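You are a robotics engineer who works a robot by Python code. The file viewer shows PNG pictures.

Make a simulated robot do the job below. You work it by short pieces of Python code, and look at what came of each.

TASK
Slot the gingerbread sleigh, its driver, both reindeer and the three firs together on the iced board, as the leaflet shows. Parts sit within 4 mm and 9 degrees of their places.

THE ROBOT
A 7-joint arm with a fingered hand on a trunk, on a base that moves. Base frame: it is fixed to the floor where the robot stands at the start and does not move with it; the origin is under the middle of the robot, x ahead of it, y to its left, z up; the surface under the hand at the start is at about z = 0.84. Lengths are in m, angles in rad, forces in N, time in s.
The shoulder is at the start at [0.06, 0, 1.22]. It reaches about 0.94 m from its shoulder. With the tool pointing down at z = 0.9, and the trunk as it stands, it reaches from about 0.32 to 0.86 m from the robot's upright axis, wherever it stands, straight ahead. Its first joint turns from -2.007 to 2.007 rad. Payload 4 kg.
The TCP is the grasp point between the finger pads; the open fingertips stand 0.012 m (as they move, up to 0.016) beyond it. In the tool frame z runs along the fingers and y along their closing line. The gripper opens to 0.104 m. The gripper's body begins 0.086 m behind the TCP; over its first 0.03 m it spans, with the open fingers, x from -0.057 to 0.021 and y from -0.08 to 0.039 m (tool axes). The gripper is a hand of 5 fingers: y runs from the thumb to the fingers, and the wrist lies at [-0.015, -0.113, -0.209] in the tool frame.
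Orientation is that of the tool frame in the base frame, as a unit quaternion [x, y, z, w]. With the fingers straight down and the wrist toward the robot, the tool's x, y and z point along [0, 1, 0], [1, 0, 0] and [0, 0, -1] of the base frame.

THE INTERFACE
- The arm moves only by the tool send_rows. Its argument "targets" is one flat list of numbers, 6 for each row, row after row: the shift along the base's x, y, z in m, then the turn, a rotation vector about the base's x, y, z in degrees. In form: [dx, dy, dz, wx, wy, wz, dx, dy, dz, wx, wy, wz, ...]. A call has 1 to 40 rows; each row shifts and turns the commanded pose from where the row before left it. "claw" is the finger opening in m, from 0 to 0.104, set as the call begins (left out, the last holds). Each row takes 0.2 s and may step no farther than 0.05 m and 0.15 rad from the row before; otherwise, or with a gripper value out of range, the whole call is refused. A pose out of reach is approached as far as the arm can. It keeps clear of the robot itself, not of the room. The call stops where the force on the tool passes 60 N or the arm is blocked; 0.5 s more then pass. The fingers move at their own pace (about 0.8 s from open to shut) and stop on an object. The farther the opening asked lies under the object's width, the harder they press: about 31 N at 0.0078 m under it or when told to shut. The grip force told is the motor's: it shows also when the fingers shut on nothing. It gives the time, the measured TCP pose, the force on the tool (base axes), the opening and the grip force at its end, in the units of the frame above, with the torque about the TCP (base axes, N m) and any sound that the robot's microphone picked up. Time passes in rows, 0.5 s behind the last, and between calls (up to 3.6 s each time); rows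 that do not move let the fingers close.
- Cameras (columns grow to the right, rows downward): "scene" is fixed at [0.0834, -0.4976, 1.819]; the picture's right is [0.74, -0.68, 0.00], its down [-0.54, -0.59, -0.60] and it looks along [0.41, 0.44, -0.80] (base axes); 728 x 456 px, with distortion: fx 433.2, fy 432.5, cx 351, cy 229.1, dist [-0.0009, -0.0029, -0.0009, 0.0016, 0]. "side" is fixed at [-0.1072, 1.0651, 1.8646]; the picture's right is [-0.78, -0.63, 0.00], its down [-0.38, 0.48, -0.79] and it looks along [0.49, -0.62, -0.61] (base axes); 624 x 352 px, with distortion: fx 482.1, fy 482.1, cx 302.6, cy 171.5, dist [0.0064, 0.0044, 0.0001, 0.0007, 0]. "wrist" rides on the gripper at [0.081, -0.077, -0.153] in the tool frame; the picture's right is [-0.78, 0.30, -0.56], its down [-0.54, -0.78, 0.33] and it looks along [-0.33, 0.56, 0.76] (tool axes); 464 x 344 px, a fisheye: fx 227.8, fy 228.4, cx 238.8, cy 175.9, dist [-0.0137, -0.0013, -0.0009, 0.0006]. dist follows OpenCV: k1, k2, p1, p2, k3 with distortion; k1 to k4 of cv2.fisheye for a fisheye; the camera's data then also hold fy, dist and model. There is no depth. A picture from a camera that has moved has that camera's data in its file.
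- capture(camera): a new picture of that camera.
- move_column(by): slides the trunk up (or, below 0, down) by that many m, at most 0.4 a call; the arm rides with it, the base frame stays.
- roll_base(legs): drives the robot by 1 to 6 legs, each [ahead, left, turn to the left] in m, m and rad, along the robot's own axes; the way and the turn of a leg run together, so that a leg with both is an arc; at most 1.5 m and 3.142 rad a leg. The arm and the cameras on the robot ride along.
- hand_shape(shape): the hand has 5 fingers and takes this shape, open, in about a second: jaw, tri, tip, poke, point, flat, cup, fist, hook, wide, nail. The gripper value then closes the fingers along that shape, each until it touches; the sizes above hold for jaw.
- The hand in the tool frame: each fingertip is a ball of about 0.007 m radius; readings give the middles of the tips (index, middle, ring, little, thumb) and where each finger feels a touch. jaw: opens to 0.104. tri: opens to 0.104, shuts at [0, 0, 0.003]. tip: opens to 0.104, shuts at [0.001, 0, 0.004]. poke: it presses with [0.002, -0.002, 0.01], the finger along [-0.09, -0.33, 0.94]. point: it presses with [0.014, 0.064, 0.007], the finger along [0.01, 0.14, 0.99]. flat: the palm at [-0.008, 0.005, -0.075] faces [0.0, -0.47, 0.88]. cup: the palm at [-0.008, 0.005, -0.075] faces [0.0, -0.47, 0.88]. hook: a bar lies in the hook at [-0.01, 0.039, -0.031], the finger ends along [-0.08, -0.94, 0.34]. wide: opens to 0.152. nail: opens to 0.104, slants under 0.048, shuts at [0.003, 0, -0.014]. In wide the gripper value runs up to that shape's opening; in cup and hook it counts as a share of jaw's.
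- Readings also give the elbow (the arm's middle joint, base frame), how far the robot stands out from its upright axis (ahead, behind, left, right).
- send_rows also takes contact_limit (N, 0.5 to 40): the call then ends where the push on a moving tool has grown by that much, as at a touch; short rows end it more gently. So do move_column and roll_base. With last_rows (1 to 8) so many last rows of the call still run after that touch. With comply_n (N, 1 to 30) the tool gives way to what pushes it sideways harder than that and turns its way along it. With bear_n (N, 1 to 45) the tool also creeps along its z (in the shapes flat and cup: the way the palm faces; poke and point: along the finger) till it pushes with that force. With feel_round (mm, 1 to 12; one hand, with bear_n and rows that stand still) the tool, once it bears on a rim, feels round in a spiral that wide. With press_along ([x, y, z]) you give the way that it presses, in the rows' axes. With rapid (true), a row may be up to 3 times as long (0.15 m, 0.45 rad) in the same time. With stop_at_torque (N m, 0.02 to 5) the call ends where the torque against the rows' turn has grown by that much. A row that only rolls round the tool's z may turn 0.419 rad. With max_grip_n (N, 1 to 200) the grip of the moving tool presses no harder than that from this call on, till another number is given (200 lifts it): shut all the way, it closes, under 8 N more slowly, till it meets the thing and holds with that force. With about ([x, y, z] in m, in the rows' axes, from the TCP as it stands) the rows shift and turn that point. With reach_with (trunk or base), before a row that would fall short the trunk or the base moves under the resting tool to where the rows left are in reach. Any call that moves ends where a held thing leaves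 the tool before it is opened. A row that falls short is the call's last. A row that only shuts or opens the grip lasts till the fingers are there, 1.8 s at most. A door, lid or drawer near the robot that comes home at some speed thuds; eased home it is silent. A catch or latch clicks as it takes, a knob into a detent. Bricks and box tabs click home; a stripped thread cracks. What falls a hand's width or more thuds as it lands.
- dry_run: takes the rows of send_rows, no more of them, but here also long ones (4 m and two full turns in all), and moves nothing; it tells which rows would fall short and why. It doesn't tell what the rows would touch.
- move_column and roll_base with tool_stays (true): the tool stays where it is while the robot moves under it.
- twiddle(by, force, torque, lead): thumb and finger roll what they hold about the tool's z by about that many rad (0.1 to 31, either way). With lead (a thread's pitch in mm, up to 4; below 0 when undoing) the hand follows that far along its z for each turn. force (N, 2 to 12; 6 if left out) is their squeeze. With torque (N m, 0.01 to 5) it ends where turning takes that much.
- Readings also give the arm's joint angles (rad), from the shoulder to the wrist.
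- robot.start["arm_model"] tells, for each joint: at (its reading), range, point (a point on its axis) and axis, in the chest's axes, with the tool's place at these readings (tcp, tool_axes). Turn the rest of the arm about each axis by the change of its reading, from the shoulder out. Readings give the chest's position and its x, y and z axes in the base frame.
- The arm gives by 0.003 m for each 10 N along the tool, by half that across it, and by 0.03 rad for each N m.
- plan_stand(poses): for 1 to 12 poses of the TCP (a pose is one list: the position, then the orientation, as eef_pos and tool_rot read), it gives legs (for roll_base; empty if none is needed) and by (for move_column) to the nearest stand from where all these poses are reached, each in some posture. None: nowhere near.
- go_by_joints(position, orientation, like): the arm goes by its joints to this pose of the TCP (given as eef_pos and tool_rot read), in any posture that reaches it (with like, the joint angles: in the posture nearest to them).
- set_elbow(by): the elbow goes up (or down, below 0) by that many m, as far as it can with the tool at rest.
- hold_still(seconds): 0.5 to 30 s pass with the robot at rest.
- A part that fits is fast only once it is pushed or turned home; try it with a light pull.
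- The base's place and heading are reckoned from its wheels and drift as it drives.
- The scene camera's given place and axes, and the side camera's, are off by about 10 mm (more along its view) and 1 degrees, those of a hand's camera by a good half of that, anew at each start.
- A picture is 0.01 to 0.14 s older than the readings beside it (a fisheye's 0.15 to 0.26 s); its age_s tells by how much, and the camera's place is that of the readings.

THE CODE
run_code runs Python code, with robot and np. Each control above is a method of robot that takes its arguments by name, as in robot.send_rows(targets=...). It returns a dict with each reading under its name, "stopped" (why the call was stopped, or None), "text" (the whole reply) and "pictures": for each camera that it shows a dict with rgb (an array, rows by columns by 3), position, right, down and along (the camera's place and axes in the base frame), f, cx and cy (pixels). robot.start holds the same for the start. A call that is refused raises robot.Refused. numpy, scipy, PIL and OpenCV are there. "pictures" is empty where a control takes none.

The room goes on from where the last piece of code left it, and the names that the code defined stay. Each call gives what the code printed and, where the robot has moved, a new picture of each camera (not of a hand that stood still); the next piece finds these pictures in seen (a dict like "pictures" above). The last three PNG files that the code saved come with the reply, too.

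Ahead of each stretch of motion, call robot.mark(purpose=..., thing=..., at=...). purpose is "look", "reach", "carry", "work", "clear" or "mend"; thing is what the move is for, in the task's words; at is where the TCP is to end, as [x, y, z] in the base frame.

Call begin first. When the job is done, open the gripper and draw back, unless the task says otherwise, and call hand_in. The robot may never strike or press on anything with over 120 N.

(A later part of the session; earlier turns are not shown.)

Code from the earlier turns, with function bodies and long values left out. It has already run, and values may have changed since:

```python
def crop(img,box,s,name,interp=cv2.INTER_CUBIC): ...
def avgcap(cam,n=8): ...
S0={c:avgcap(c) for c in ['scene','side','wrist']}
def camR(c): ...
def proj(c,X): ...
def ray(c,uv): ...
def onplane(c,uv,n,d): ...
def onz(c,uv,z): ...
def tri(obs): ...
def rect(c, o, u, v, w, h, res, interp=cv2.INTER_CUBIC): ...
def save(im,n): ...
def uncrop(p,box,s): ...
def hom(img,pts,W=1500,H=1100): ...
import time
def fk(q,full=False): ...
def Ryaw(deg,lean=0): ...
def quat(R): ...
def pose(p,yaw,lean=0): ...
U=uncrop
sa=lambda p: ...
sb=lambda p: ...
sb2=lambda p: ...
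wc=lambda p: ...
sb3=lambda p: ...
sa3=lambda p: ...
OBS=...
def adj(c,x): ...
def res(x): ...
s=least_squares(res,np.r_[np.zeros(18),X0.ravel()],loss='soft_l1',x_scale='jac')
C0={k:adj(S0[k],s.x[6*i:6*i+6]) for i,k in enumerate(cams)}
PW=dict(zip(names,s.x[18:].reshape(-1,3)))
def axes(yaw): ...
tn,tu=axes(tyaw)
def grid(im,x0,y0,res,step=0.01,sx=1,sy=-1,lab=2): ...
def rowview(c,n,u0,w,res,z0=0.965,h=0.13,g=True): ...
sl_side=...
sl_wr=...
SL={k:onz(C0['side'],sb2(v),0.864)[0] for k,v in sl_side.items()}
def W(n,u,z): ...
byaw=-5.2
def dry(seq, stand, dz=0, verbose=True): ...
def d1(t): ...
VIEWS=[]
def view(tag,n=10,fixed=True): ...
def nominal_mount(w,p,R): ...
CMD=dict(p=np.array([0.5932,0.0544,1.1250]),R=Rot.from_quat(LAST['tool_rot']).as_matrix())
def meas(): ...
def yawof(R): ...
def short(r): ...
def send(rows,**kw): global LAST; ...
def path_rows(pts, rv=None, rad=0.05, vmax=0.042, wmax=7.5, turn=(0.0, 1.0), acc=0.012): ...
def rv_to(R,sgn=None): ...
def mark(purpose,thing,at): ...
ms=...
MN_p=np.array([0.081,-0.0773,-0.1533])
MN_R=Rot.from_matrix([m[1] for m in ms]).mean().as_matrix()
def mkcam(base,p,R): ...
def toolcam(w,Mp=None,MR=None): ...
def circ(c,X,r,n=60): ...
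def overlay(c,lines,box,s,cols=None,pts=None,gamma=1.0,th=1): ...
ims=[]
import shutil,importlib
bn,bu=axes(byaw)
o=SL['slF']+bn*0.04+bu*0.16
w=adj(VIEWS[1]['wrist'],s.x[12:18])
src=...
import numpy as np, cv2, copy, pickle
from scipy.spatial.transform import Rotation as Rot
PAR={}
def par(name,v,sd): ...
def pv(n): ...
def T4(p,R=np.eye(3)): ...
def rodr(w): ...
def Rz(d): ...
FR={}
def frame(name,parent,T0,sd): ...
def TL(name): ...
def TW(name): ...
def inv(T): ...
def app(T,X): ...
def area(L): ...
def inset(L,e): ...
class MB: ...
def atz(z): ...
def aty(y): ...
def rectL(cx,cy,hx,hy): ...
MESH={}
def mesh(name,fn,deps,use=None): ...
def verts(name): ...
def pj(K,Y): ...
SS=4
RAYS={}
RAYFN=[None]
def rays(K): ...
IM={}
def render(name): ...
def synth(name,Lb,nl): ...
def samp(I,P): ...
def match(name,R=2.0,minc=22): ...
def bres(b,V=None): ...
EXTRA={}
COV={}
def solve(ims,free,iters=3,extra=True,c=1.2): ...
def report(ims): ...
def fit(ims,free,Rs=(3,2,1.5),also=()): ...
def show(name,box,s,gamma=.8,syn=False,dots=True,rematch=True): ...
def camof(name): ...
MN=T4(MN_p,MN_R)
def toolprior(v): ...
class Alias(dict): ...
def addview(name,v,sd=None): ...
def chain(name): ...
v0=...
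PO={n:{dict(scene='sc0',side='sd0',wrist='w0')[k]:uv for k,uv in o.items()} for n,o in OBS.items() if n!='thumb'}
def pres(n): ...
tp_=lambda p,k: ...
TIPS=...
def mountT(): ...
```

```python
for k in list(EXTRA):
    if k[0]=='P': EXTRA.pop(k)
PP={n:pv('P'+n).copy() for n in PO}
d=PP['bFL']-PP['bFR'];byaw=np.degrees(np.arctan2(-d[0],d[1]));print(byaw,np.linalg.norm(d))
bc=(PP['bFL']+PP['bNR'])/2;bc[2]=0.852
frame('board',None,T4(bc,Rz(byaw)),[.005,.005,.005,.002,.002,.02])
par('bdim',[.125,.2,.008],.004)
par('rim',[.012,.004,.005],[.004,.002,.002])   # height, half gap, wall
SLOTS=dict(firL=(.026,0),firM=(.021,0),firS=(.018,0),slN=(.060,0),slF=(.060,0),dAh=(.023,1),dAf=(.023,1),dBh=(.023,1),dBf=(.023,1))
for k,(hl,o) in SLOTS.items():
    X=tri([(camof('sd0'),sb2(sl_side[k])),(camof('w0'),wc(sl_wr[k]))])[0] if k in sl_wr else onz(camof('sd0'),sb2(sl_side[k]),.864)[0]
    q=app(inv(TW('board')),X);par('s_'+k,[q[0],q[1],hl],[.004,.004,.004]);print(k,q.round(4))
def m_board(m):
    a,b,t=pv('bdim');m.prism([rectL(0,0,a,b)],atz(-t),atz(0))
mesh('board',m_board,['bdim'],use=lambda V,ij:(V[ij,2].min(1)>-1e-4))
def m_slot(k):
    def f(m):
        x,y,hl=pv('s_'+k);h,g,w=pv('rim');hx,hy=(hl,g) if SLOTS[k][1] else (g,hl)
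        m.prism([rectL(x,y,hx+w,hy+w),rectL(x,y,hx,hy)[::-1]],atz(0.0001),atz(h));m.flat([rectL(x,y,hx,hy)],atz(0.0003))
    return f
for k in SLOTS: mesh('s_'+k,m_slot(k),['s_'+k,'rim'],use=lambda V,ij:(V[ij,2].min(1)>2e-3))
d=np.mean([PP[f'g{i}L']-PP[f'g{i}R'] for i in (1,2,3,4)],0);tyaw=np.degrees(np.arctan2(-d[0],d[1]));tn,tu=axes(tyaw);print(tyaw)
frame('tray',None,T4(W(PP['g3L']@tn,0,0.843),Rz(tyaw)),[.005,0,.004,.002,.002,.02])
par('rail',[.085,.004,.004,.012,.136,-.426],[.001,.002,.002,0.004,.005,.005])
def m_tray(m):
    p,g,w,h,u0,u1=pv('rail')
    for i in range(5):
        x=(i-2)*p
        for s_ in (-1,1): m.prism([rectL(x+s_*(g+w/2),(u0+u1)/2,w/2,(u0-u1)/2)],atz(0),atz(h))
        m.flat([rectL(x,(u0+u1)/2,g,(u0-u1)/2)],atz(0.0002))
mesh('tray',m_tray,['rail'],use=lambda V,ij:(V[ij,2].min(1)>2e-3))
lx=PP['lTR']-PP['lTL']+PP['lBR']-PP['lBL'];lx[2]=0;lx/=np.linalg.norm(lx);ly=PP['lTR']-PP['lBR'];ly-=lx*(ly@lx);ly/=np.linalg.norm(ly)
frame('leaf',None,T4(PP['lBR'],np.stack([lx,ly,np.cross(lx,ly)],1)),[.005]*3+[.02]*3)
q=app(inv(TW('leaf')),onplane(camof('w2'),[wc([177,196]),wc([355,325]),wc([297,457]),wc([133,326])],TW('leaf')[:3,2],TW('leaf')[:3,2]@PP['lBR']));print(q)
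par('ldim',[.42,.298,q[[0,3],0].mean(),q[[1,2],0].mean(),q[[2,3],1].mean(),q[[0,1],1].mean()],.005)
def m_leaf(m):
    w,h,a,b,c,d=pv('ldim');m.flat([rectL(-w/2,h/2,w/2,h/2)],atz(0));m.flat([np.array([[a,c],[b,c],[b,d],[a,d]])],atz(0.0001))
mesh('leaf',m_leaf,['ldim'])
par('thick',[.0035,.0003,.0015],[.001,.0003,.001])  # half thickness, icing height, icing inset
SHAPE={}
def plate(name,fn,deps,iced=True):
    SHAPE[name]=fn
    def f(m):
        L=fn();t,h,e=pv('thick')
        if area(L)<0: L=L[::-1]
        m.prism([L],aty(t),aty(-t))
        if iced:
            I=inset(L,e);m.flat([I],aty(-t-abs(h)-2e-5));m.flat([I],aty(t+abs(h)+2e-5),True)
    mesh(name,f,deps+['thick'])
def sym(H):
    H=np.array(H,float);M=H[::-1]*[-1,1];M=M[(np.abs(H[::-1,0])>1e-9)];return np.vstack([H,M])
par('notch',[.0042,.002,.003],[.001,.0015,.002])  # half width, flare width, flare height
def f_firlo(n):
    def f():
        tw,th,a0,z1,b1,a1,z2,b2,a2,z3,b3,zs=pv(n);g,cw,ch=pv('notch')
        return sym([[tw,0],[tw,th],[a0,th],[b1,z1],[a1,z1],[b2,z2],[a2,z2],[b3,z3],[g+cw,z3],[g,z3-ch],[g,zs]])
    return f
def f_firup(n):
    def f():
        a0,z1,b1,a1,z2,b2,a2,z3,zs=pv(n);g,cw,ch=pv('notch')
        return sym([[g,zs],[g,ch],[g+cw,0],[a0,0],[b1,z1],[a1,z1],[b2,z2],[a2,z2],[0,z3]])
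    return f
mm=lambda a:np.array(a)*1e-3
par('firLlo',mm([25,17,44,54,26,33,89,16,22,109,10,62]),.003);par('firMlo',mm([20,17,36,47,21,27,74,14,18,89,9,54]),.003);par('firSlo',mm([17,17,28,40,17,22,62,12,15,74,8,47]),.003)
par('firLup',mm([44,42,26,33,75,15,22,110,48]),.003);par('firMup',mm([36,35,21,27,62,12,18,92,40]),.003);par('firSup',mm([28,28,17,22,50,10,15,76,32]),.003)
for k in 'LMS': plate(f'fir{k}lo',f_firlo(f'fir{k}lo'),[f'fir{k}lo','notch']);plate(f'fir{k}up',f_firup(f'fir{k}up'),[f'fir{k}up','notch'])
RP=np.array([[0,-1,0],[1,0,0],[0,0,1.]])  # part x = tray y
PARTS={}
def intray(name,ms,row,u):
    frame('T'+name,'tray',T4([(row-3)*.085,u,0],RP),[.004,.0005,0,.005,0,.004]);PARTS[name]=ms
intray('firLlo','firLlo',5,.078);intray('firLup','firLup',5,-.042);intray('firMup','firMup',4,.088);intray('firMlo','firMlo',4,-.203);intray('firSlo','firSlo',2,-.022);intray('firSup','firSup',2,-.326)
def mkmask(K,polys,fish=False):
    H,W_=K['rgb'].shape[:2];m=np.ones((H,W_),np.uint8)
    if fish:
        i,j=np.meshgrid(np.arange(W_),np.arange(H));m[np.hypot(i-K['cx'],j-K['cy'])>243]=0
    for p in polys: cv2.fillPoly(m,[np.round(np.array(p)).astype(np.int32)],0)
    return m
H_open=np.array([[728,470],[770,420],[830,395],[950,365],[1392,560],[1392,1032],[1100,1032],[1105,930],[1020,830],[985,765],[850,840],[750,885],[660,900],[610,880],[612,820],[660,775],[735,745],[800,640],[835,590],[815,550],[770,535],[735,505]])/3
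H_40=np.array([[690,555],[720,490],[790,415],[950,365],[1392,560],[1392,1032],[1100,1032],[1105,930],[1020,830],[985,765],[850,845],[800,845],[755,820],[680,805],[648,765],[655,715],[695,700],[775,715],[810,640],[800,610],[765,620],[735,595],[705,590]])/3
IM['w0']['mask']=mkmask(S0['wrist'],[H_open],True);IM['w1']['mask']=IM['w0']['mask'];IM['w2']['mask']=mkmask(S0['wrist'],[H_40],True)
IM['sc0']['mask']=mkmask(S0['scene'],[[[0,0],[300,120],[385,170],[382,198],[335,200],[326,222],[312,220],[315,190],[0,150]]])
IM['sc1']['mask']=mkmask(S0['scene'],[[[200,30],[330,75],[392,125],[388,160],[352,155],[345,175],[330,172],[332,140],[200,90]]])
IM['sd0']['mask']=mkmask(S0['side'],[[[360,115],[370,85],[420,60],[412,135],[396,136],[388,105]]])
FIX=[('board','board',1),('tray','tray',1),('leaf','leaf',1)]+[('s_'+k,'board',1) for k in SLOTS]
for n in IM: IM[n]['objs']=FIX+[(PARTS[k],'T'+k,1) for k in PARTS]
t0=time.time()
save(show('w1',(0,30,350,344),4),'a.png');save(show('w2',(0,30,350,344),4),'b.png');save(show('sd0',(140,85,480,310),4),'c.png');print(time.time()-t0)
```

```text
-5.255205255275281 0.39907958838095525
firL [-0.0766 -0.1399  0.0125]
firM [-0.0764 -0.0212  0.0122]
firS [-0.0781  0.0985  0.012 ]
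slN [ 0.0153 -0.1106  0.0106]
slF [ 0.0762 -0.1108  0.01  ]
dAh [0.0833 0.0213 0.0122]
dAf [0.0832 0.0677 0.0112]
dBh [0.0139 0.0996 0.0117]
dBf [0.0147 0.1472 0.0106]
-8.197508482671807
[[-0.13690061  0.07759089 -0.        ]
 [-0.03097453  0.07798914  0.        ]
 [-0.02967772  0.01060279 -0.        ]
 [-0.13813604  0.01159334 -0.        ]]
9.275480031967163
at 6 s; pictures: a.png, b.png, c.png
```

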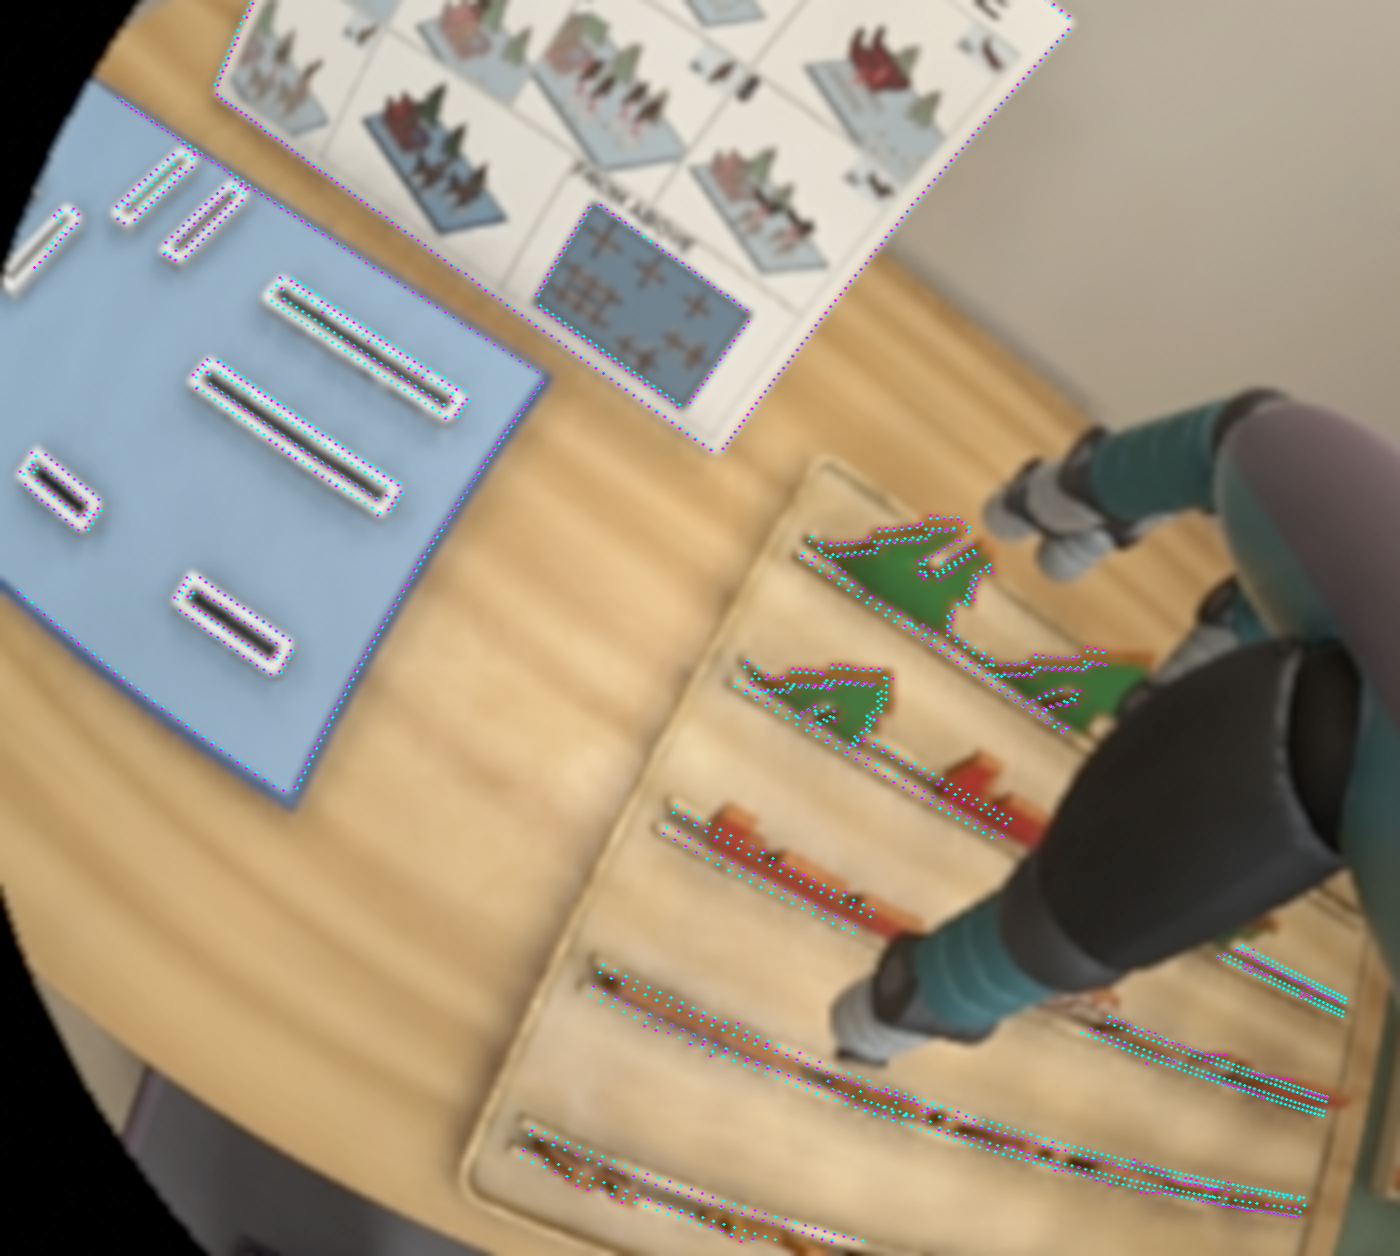

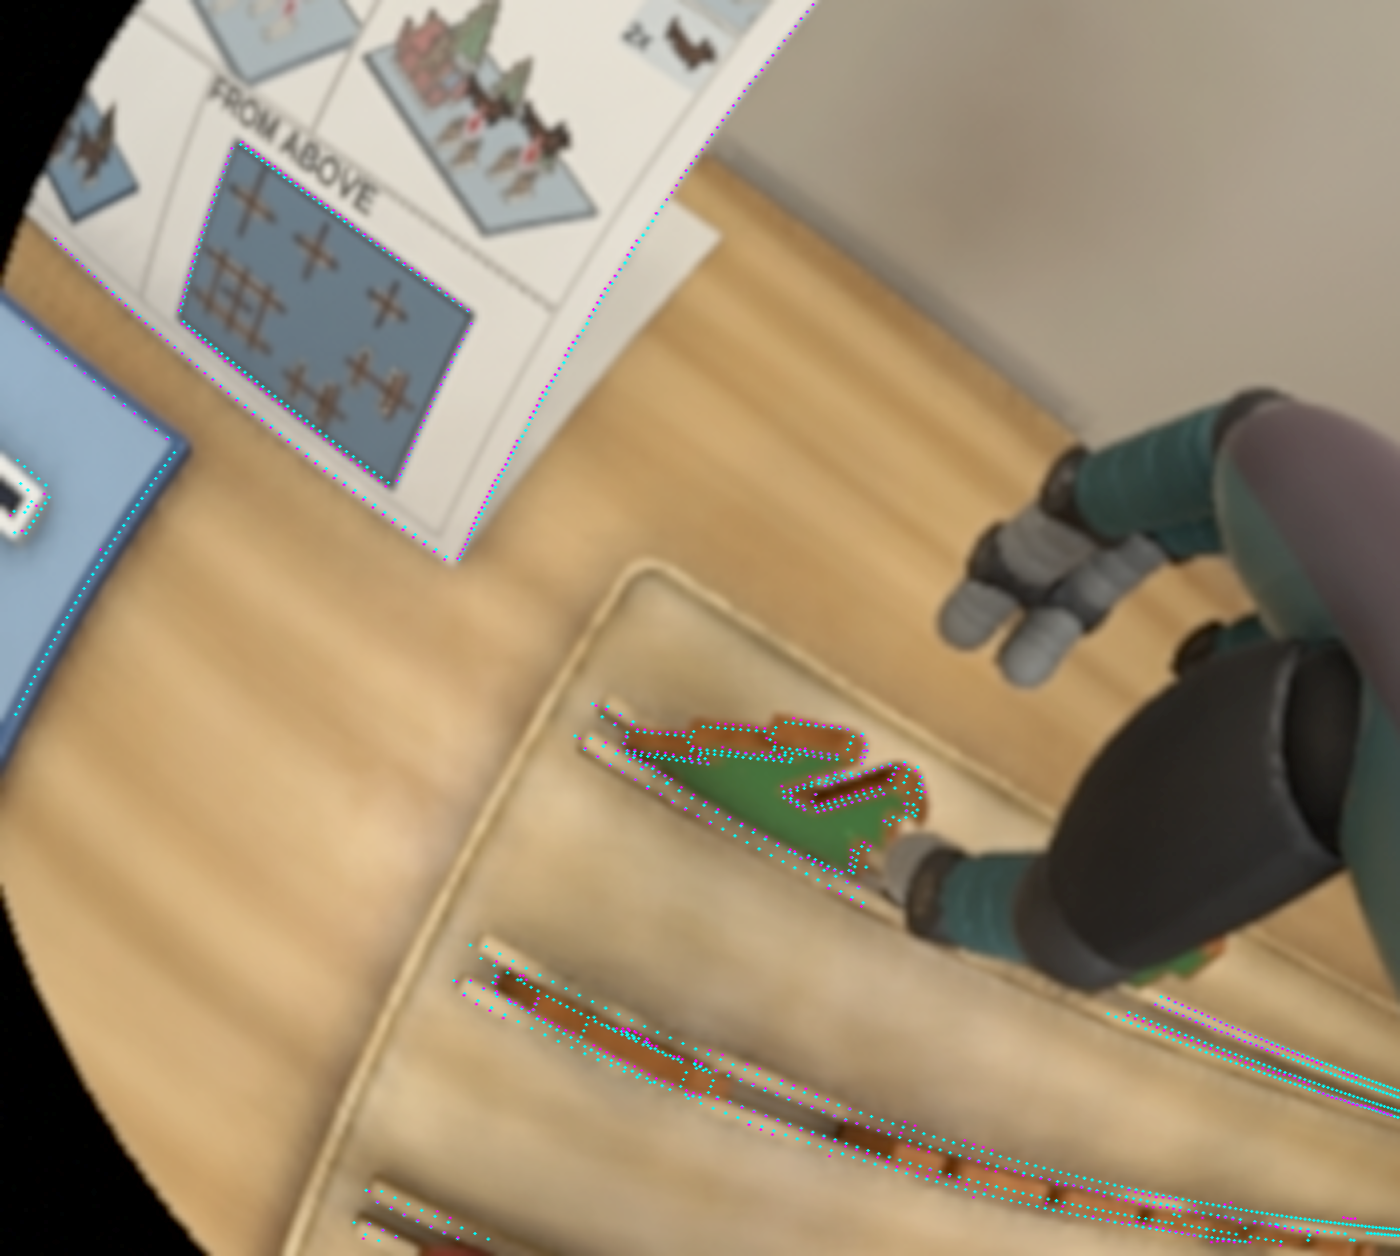

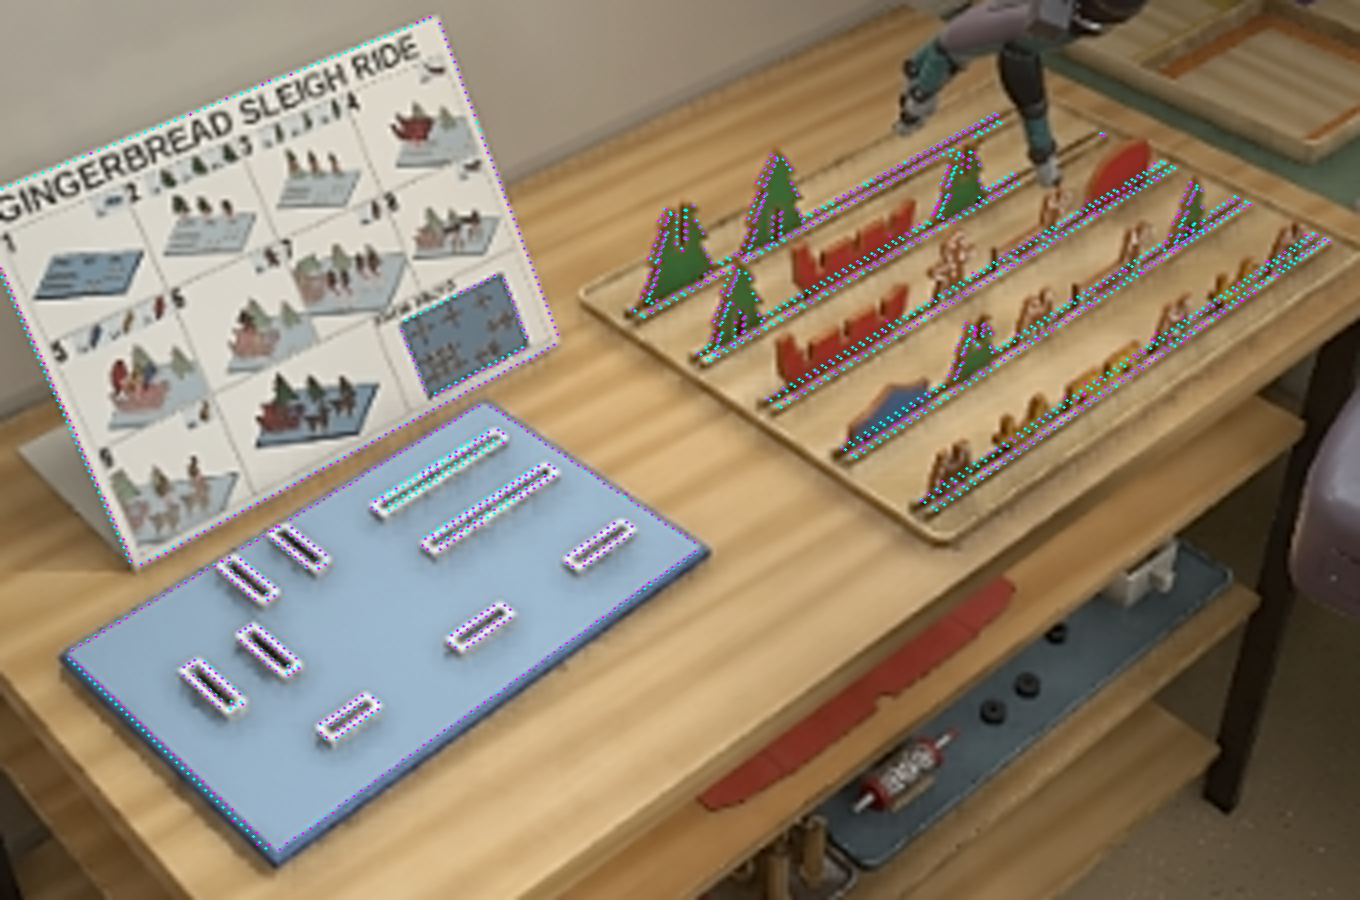

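```python
par('bdim',[.125,.2,.008,.003,.001],[.004,.004,.003,.002,.001])
def m_board(m):
    a,b,t,e,h=pv('bdim');m.prism([rectL(0,0,a,b)],atz(-t),atz(-abs(h)-1e-4));m.flat([rectL(0,0,a-e,b-e)],atz(0))
mesh('board',m_board,['bdim'])
def ntop(x,z,zs):
    g,cw,ch=pv('notch');return [[x+g+cw,z],[x+g,z-ch],[x+g,zs],[x-g,zs],[x-g,z-ch],[x-g-cw,z]]
def nbot(x,zs,z=0):
    g,cw,ch=pv('notch');return [[x-g-cw,z],[x-g,z+ch],[x-g,zs],[x+g,zs],[x+g,z+ch],[x+g+cw,z]]
par('sleigh',mm([59,-59,16,76,40,81,77,64,77,55,53,45,36,-58,57,-77,58,-75,35]),.003)
def f_sleigh():
    xa,xb,th,x1,z1,x2,z2,x3,z3,x4,zt,p,zs,x5,z5,x6,z6,x7,z7=pv('sleigh')
    return np.array([[xb,0],[xa,0],[xa,th],[x1,z1],[x2,z2],[x3,z3],[x4,zt]]+ntop(p,zt,zs)+ntop(0,zt,zs)+ntop(-p,zt,zs)+[[x5,z5],[x6,z6],[x7,z7],[xb,th]])
plate('sleigh',f_sleigh,['sleigh','notch'])
par('cross',mm([30,19,46]),.002)
par('back',mm([48,33,63,15,68]),.003);par('dash',mm([38,22,44,55]),.003);par('seat',mm([38,22]),.003)
def f_back():
    p,zs,a=pv('cross');z1,x2,z2,x3,z3=pv('back');return sym(nbot(p,zs)+[[a,0],[a,z1],[x2,z2],[x3,z3]])
def f_dash():
    p,zs,a=pv('cross');z1,x2,z2,z3=pv('dash');return sym(nbot(p,zs)+[[a,0],[a,z1],[x2,z2],[0,z3]])
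def f_seat():
    p,zs,a=pv('cross');z1,z2=pv('seat');return sym(nbot(p,zs)+[[a,0],[a,z1]]+ntop(0,z1,z2)[:3])
plate('back',f_back,['cross','back','notch']);plate('dash',f_dash,['cross','dash','notch']);plate('seat',f_seat,['cross','seat','notch'])
def free_sym(name,H,iced,sd=.003):
    par(name,mm(H).ravel(),sd);plate(name,lambda:sym(pv(name).reshape(-1,2)),[name],iced)
free_sym('driver',[[4,16],[4,0],[18,0],[16,42],[28,48],[26,58],[11,57],[14,68],[8,80]],False)
free_sym('leg',[[5,22],[9,0],[22,0],[22,20],[15,55],[5,55],[4,38]],False)
free_sym('antler',[[4,13],[4,0],[16,0],[22,22],[35,36],[30,42],[23,36],[22,52],[14,52],[10,30]],True)
par('deer',mm([[-36,0],[38,0],[42,36],[34,32],[-18,32],[-22,62],[-30,62],[-30,48],[-38,48],[-38,62],[-56,56],[-58,46],[-42,42]]).ravel(),.003)
plate('deer',lambda:pv('deer').reshape(-1,2),['deer'],False)
for a in [('slA','sleigh',3,.046),('slB','sleigh',4,-.059),('driver','driver',3,-.090),('deerA','deer',3,-.192),('back','back',3,-.332),('dash','dash',2,.080),('leg2','leg',2,-.104),('deerB','deer',2,-.201),
          ('leg1','leg',1,.108),('ant1','antler',1,.023),('seat','seat',1,-.085),('leg3','leg',1,-.183),('ant2','antler',1,-.272),('leg4','leg',1,-.354)]: intray(*a)
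ROUGH=('driver','leg','antler','deer')
for n in IM: IM[n]['objs']=FIX+[(PARTS[k],'T'+k,PARTS[k] not in ROUGH) for k in PARTS]
for n in ('sc0','sc1','sd0'): IM[n]['sig']=1.5
POSES=['cscene','cside','tw0','tw1','tw2','board','tray','leaf','mount']
GEO=['bdim','rim','rail','ldim','thick','notch']+['s_'+k for k in SLOTS]+['T'+k for k in PARTS]
SH=[f'fir{k}{h}' for k in 'LMS' for h in ('lo','up')]+['sleigh','cross','back','dash','seat']
t0=time.time()
fit(list(IM),POSES+GEO,Rs=(3,2));fit(list(IM),POSES+GEO+SH,Rs=(2,1.5,1.5));print(time.time()-t0)
def pp(ns):
    for n in ns: print(n,(pv(n)*1e3).round(1),'+-',(COV.get(n,np.zeros(1))*1e3).round(1))
pp(POSES+GEO+SH);report(IM)
save(show('w2',(120,180,280,310),9),'b.png');save(show('w1',(0,50,160,240),7),'a.png');save(show('w2',(120,180,280,310),9,syn=True,dots=False),'c.png')
```

```text
78.62244749069214
cscene [-2.8 -0.1  2.1  1.6 -0.   2.8] +- [2.8 2.  1.6 1.5 2.2 2.7]
cside [  7.1 -10.7  -3.2  -6.8  -4.9   0.6] +- [4.5 2.8 2.3 1.7 2.7 2.3]
tw0 [ 1.7  1.2  1.   0.3  0.7 -0.4] +- [0.8 0.7 0.6 1.8 1.7 2. ]
tw1 [-0.1  0.1 -0.1  2.  -1.1  0.9] +- [0.6 0.6 0.5 1.8 1.7 2. ]
tw2 [ 0.3 -0.1 -0.4 -3.  -0.2  0. ] +- [0.6 0.6 0.5 1.9 1.8 2. ]
board [-1.8 -0.5  5.8 -0.2  2.7 -2.6] +- [1.4 0.8 1.1 1.4 1.4 3.2]
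tray [  0.7   0.    1.    0.1  -1.7 -10.6] +- [0.9 0.  1.  1.4 1.4 3.2]
leaf [-1.  -0.   0.2 -4.6 -0.8 -2.6] +- [0.7 0.8 1.  2.1 2.9 2.1]
mount [-2.1  1.8  2.2  1.5 -0.8 -4.6] +- [0.5 0.6 0.9 2.7 2.2 2.8]
bdim [126.9 201.1  14.2   3.3   0.5] +- [0.2 0.3 0.2 0.1 0.2]
rim [8.1 3.5 5.6] +- [0.2 0.  0.1]
rail [  84.9    4.4    5.1   13.7  135.2 -426. ] +- [0.1 0.  0.  0.5 0.7 5. ]
ldim [ 418.   299.5 -138.   -30.1   10.3   78.8] +- [0.6 0.4 0.2 0.1 0.1 0.2]
thick [3.2 0.5 2.4] +- [0.  0.1 0.1]
notch [4.2 0.9 2.3] +- [0.1 0.2 0.6]
s_firL [ -73.8 -138.4   25.8] +- [0.2 0.3 0.2]
s_firM [-74.1 -19.   21.2] +- [0.2 0.3 0.2]
s_firS [-74.9  99.8  17.2] +- [0.3 0.6 0.6]
s_slN [  16.  -108.2   59.7] +- [0.1 0.3 0.2]
s_slF [  76.  -108.1   59.8] +- [0.2 0.3 0.2]
s_dAh [85.9 22.2 24.4] +- [0.3 0.2 0.3]
s_dAf [85.8 70.  24.3] +- [0.4 0.2 0.3]
s_dBh [ 15.5 101.7  24. ] +- [0.4 0.3 0.4]
s_dBf [ 15.7 149.3  24. ] +- [0.6 0.3 0.6]
TfirLlo [ 1.6  0.5  0.   0.7  0.  -1.4] +- [0.7 0.3 0.  2.6 0.  2.1]
TfirLup [ 1.6  0.   0.  -4.5  0.   2. ] +- [0.7 0.3 0.  3.6 0.  3.5]
TfirMup [-0.5 -0.1  0.  -1.2  0.   1.9] +- [0.7 0.2 0.  2.4 0.  3. ]
TfirMlo [ 1.1 -0.5  0.   2.6  0.  -3.5] +- [0.8 0.3 0.  4.  0.  3.7]
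TfirSlo [-2.7  0.3  0.  -0.   0.   0.6] +- [0.7 0.2 0.  3.8 0.  3.4]
TfirSup [-0.7 -0.3  0.  -0.4  0.   1.1] +- [0.9 0.3 0.  3.9 0.  3.7]
TslA [-0.8 -0.1  0.  -1.2  0.   1.4] +- [0.7 0.2 0.  3.8 0.  1.7]
TslB [ 1.4 -0.1  0.  -1.5  0.  -0.7] +- [0.7 0.2 0.  3.3 0.  1.4]
Tdriver [0. 0. 0. 0. 0. 0.] +- [4.  0.5 0.  5.  0.  4. ]
TdeerA [0. 0. 0. 0. 0. 0.] +- [4.  0.5 0.  5.  0.  4. ]
Tback [-1.4 -1.4  0.   2.4  0.   0.4] +- [0.9 0.2 0.  4.5 0.  2.9]
Tdash [-0.6  0.1  0.  -0.4  0.   1.5] +- [0.7 0.2 0.  4.  0.  2.1]
Tleg2 [0. 0. 0. 0. 0. 0.] +- [4.  0.5 0.  5.  0.  4. ]
TdeerB [0. 0. 0. 0. 0. 0.] +- [4.  0.5 0.  5.  0.  4. ]
Tleg1 [0. 0. 0. 0. 0. 0.] +- [4.  0.5 0.  5.  0.  4. ]
Tant1 [0. 0. 0. 0. 0. 0.] +- [4.  0.5 0.  5.  0.  4. ]
Tseat [-5.8  0.2  0.  -0.1  0.   0. ] +- [0.8 0.3 0.  4.5 0.  2.5]
Tleg3 [0. 0. 0. 0. 0. 0.] +- [4.  0.5 0.  5.  0.  4. ]
Tant2 [0. 0. 0. 0. 0. 0.] +- [4.  0.5 0.  5.  0.  4. ]
Tleg4 [0. 0. 0. 0. 0. 0.] +- [4.  0.5 0.  5.  0.  4. ]
firLlo [ 24.6  15.3  46.3  55.6  25.2  35.5  89.5  15.1  24.2 104.9  10.6  59.7] +- [0.8 0.6 0.3 0.6 0.4 0.2 0.6 0.3 0.2 0.6 0.4 0.7]
firLup [ 47.5  42.8  26.   35.   77.3  15.6  24.3 113.   50.4] +- [1.2 1.5 1.  1.1 1.2 0.9 1.  1.2 1.2]
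firMlo [20.  17.6 38.7 46.8 22.  30.  75.2 15.3 18.6 87.   7.  50.1] +- [3.  1.7 1.3 1.4 1.  1.  2.2 1.3 2.3 2.4 2.3 1.3]
firMup [36.8 36.6 21.5 29.1 63.9 12.5 19.7 93.7 40.2] +- [0.3 0.8 0.5 0.3 0.8 0.6 0.4 0.7 0.8]
firSlo [16.5 17.2 28.6 41.2 18.4 23.3 64.7 12.8 15.8 72.6  7.6 44.2] +- [1.  1.2 0.8 1.5 1.1 0.9 1.  1.  0.6 0.8 0.7 1.2]
firSup [30.  28.9 19.3 23.  51.9 10.3 16.  77.6 32.6] +- [1.3 1.8 1.4 0.5 1.5 1.2 0.5 1.1 1.5]
sleigh [ 57.7 -58.4  13.3  75.7  38.9  79.3  74.5  64.3  75.8  56.2  52.7  45.2  34.7 -57.7  55.2 -77.7  57.9 -77.8  33.7] +- [0.5 1.7 1.2 0.4 1.  0.3 0.7 0.4 0.7 0.5 0.5 0.2 0.6 1.1 0.9 0.7 0.8 0.8 1.9]
cross [30.2 17.4 46. ] +- [0.5 0.8 0.2]
back [45.4 33.6 61.9 12.8 68.1] +- [1.3 0.8 1.  2.3 0.8]
dash [37.5 23.2 42.  55.6] +- [0.8 2.1 1.1 0.9]
seat [37.4 21.2] +- [0.7 1.2]
w0 board:354/0.23 tray:493/0.20 leaf:184/0.17 s_firL:54/0.09 s_firM:36/0.12 s_firS:4/0.17 s_slN:96/0.08 s_slF:90/0.09 s_dAh:28/0.16 s_dAf:22/0.13 s_dBh:24/0.13 s_dBf:9/0.29 TfirLlo:115/0.31 TfirMup:65/0.31 TfirSlo:46/0.27 TfirSup:37/0.20 TslA:139/0.16 TslB:76/0.23 Tback:33/0.34 Tdash:84/0.13 Tseat:55/0.22
w1 board:315/0.36 tray:420/0.18 leaf:264/0.13 s_firL:68/0.13 s_firM:46/0.18 s_slN:121/0.11 s_slF:114/0.12 s_dAh:50/0.10 s_dAf:48/0.06 s_dBh:15/0.09 TfirLlo:105/0.24 TfirLup:48/0.43 TfirMup:72/0.25 TfirSlo:33/0.17 TfirSup:15/0.23 TslA:66/0.18 TslB:33/0.25 Tback:29/0.61 Tdash:46/0.23
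w2 board:88/0.36 tray:458/0.17 leaf:262/0.13 s_slF:14/0.11 TfirLlo:182/0.29 TfirLup:1/0.01 TfirMup:48/0.29 TfirMlo:22/0.19 TslB:77/0.23
sc0 board:112/0.27 tray:1382/0.15 leaf:198/0.12 s_dAh:13/0.07 s_dAf:18/0.15 TfirLlo:66/0.31 TfirLup:89/0.22 TfirMup:55/0.20 TfirMlo:58/0.26 TfirSlo:34/0.42 TfirSup:45/0.16 TslA:83/0.16 TslB:84/0.21 Tback:73/0.21 Tdash:50/0.19 Tseat:46/0.26
sd0 board:387/0.29 tray:557/0.12 leaf:196/0.22 s_firL:36/0.27 s_firM:32/0.22 s_firS:30/0.11 s_slN:74/0.10 s_slF:74/0.16 s_dAh:30/0.11 s_dAf:30/0.08 s_dBh:34/0.15 s_dBf:35/0.15 TfirLlo:54/0.21 TfirLup:57/0.24 TfirMup:40/0.27 TfirMlo:38/0.63 TfirSlo:27/0.34 TfirSup:30/0.30 TslA:53/0.28 TslB:51/0.22 Tback:28/0.25 Tdash:37/0.21 Tseat:23/0.16
sc1 board:278/0.29 tray:1374/0.15 leaf:147/0.12 s_firL:32/0.14 s_firM:26/0.16 s_firS:20/0.07 s_slN:40/0.13 s_slF:17/0.08 s_dAh:8/0.06 s_dBh:29/0.07 s_dBf:15/0.18 TfirLlo:60/0.32 TfirLup:89/0.20 TfirMup:49/0.19 TfirMlo:62/0.25 TfirSlo:34/0.43 TfirSup:45/0.15 TslA:87/0.16 TslB:90/0.21 Tback:72/0.21 Tdash:48/0.13 Tseat:41/0.21
at 6 s; pictures: b.png, a.png, c.png
```

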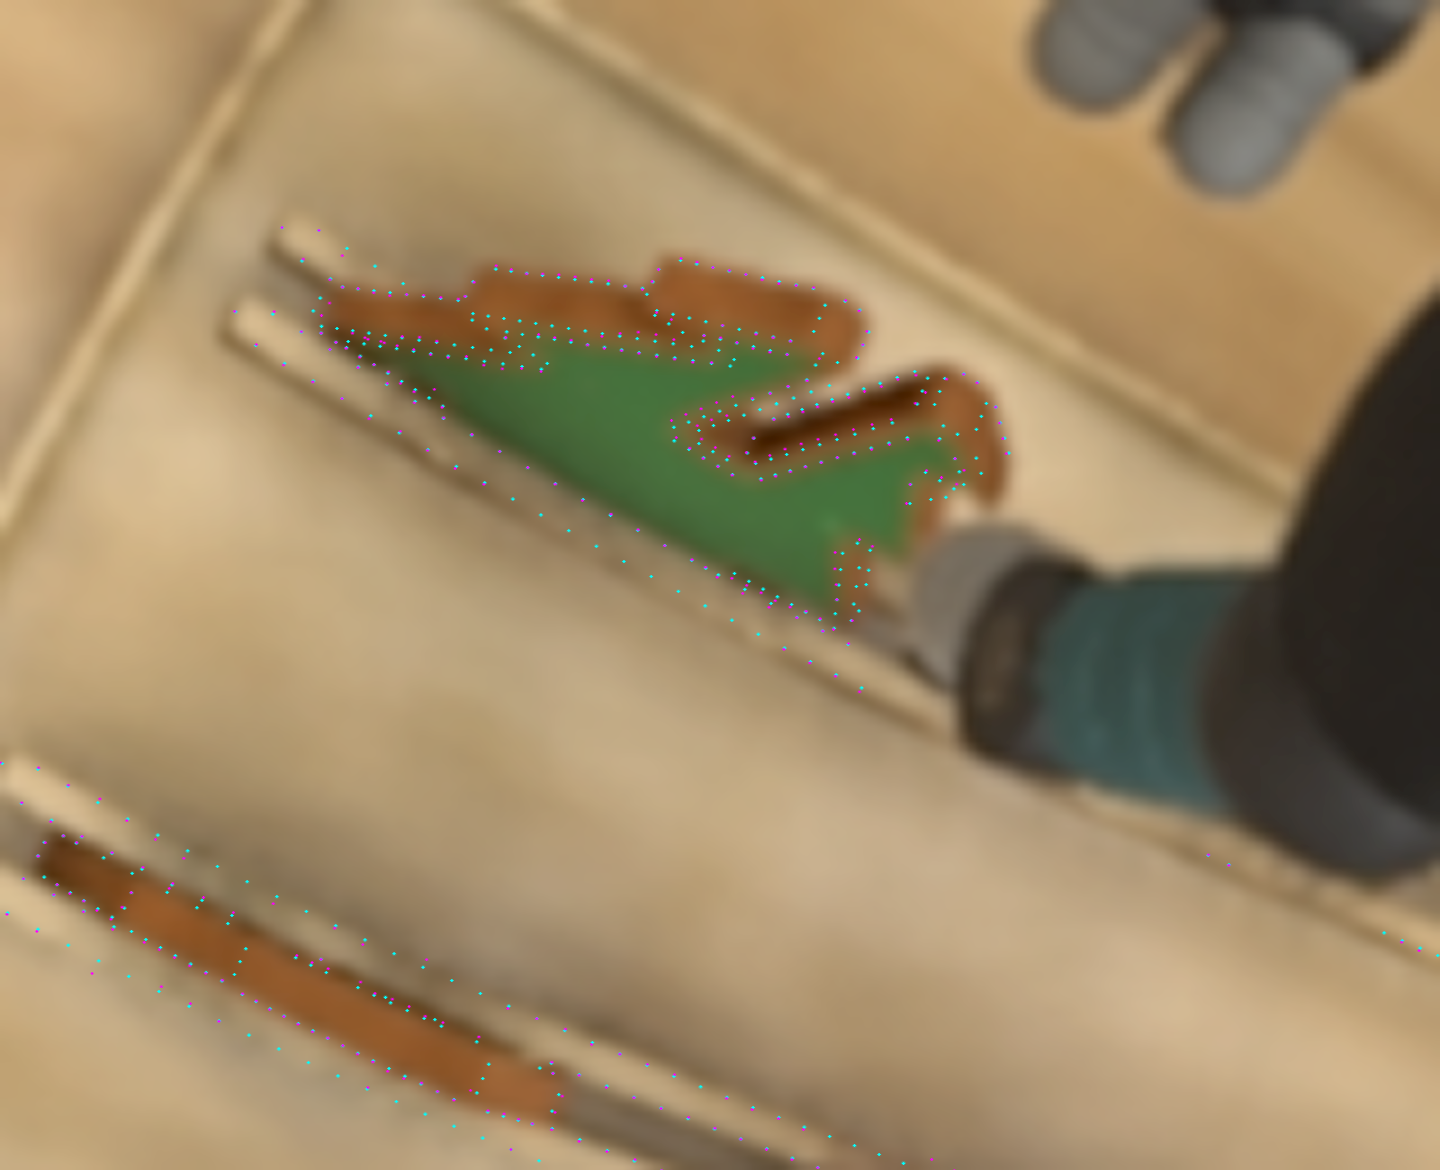

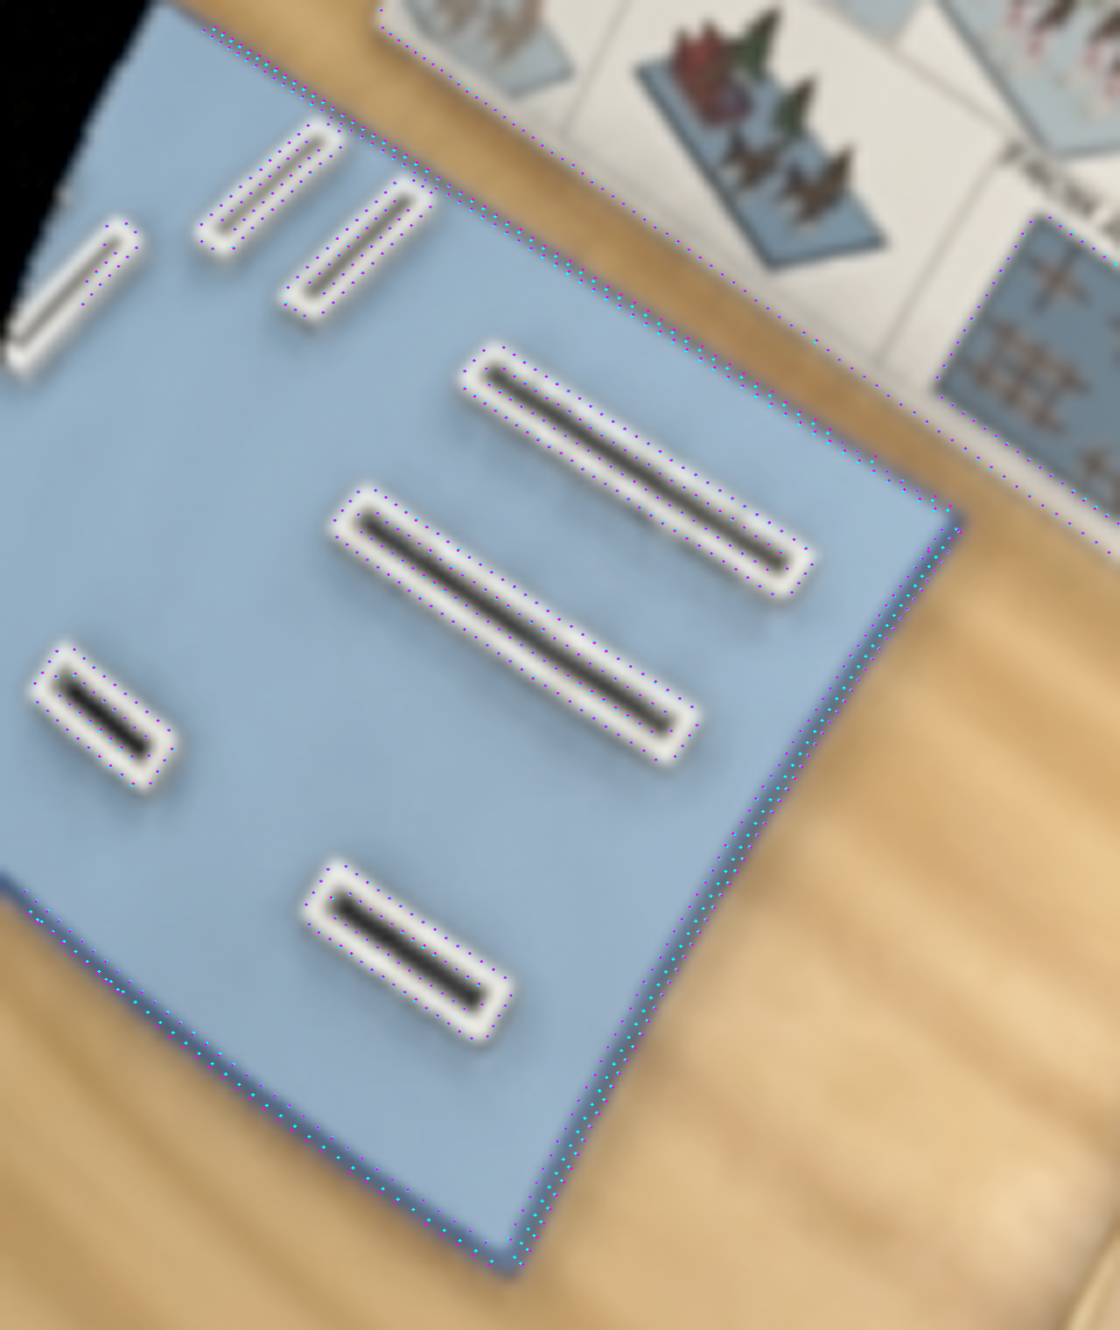

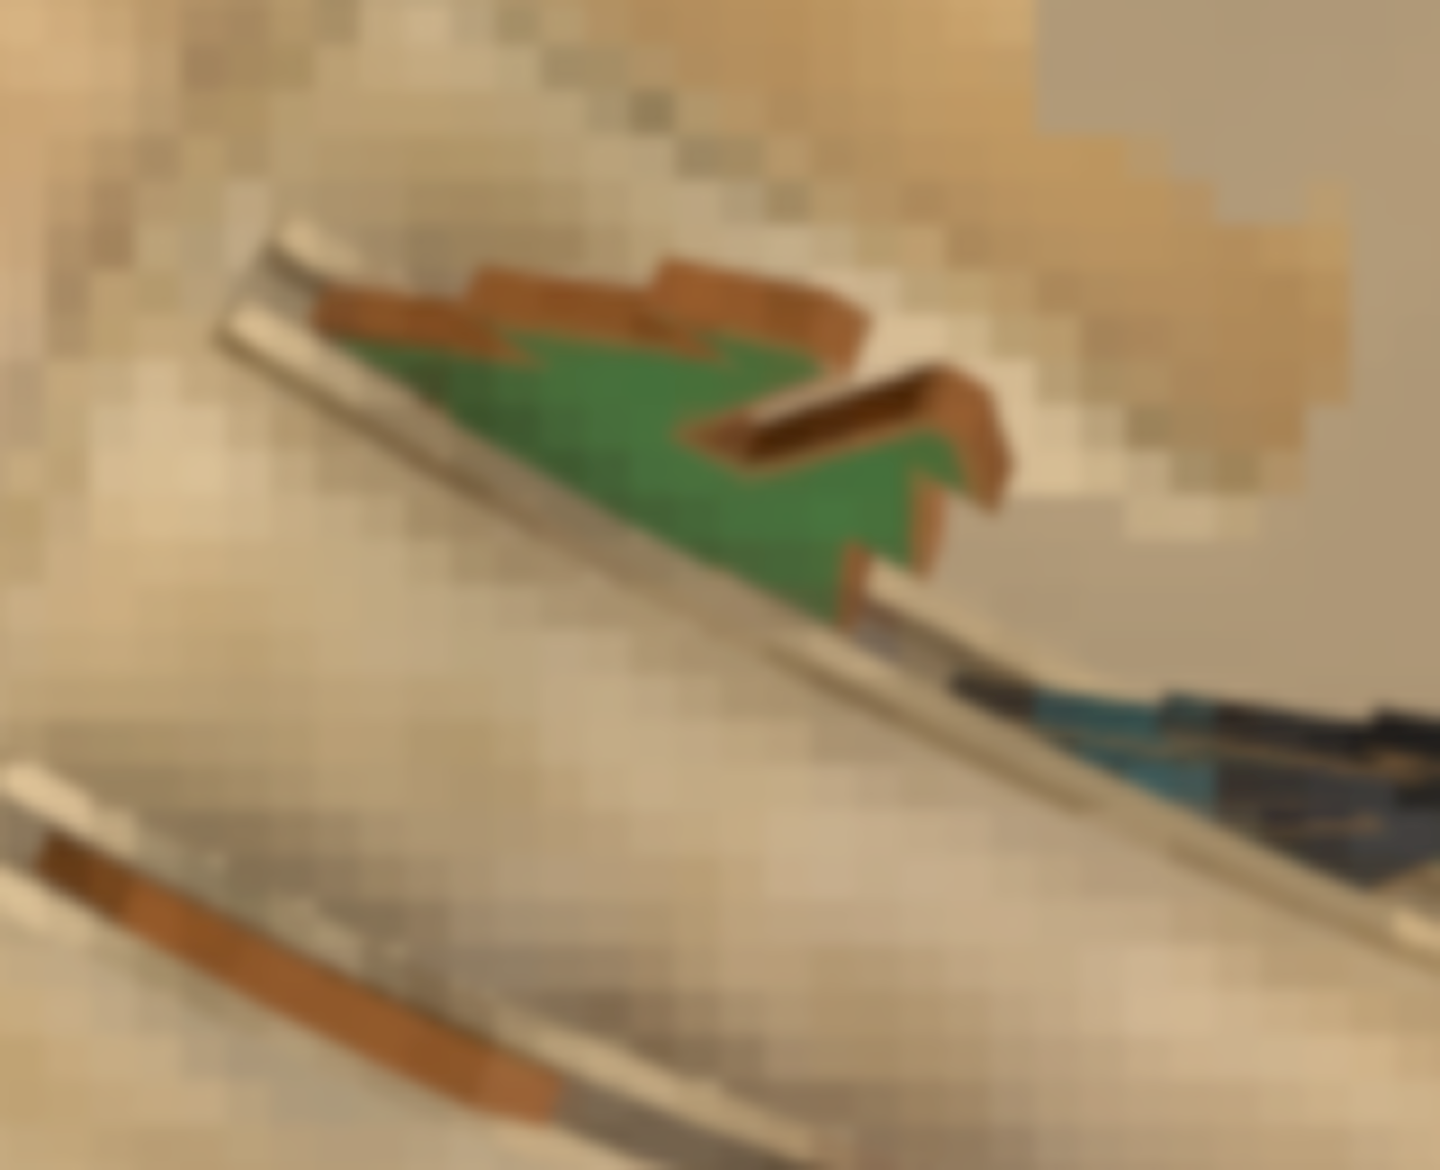

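```python
for nm in ('w2','w1','sc0','sd0'):
    Lb,Z,info,nl=render(nm);near=cv2.dilate((cv2.resize(Lb.astype(np.float32),IM[nm]['mask'].shape[::-1],interpolation=cv2.INTER_NEAREST)>0).astype(np.uint8),np.ones((3,3)))*0
    for b in IM[nm]['M']:
        if b['ms'] not in('leaf',):
            for x in b['x']: cv2.circle(near,(int(round(x[0])),int(round(x[1]))),2,1,-1)
    near=(near*IM[nm]['mask'])>0;o=[]
    for bl in ((.8,.9,1.0,1.1,1.2,1.3) if nm[0]=='w' else (.3,.4,.5,.6,.7)):
        IM[nm]['blur']=bl;S,_=synth(nm,Lb,nl);o.append((bl,round(float(np.abs(S-IM[nm]['K']['rgb'])[near].mean()),2)))
    print(nm,o)
```

```text
w2 [(0.8, 4.5), (0.9, 4.58), (1.0, 4.75), (1.1, 4.99), (1.2, 5.28), (1.3, 5.6)]
w1 [(0.8, 4.58), (0.9, 4.84), (1.0, 5.28), (1.1, 5.87), (1.2, 6.56), (1.3, 7.35)]
sc0 [(0.3, 8.35), (0.4, 8.04), (0.5, 7.88), (0.6, 8.13), (0.7, 8.58)]
sd0 [(0.3, 9.7), (0.4, 9.49), (0.5, 9.54), (0.6, 10.13), (0.7, 10.97)]
at 6 s; pictures: none, as the robot has not moved
```

```python
MESH['board']['sig']=2
RT=np.array([[1,0,0],[0,-1,0],[0,0,-1.]])   # tool axes in a part's frame (thumb on the part's +y side)
def grasp_pose(part,x,z,flip=False):
    # fingertips' middle (tool z=+3.3 mm) at part x,z; tool upright
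    T=TW('T'+part);p=app(T,[x,0,z+.0033]);yaw=np.degrees(np.arctan2(-T[0,0],T[1,0]))
    return T4(p,Ryaw(yaw+(180 if flip else 0)))
def delta(Tcur,Tt): return Tt[:3,3]-Tcur[:3,3],np.degrees(Rot.from_matrix(Tt[:3,:3]@Tcur[:3,:3].T).as_rotvec())
G=grasp_pose('firLlo',0,.076);dp,dw=delta(TW('tw2'),G);print(G[:3,3],dp*1e3,dw)
print((TW('tw2')[:3,3]-CMD['p'])*1e3,np.degrees(Rot.from_matrix(TW('tw2')[:3,:3]@CMD['R'].T).as_rotvec()))
mark('reach','large fir, lower half',G[:3,3])
c=CMD['p'].copy()
rows=path_rows([c+[dp[0],dp[1],-.02],c+dp],dw,rad=0.015,vmax=.02,acc=.008,turn=(0,.6));print(len(rows))
send(rows,claw=0.026)
v=view('at firL lo')
crop(v['wrist']['rgb'],(130,130,330,300),7,'c.png',cv2.INTER_CUBIC)
```

```text
[ 0.77244888 -0.03263862  0.92364296] [  2.1153532    1.82220818 -60.7570031 ] [ 0.1245448  -0.03578344 -0.84042774]
[-2.46140567  1.77436306 -0.60004177] [-0.12474147  0.03508765  0.20102325]
6
t 7.4 stop None p [ 0.772  -0.0335  0.9239] meas-cmd mm [-2.9  0.9 -0.3] deg [0.12 0.1  0.17] F [0.5, -0.6, -0.2] T [0.0, 0.0, 0.0] gap 0.0268 grip 0.1
    fingertips: [[0.0076, 0.0197, 0.0038], [-0.0081, 0.0201, 0.0035], [-0.0252, -0.0072, -0.0552], [-0.0363, -0.0083, -0.0611], [0.0004, -0.0211, 0.0025]]
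    joint angles: [0.325, 0.997, 0.19, 1.504, -0.084, 0.017, -0.173]
    joints allow a turn about the tool's z of: [2.443, -1.92]
at 7 s; pictures: scene, wrist, side, c.png
```

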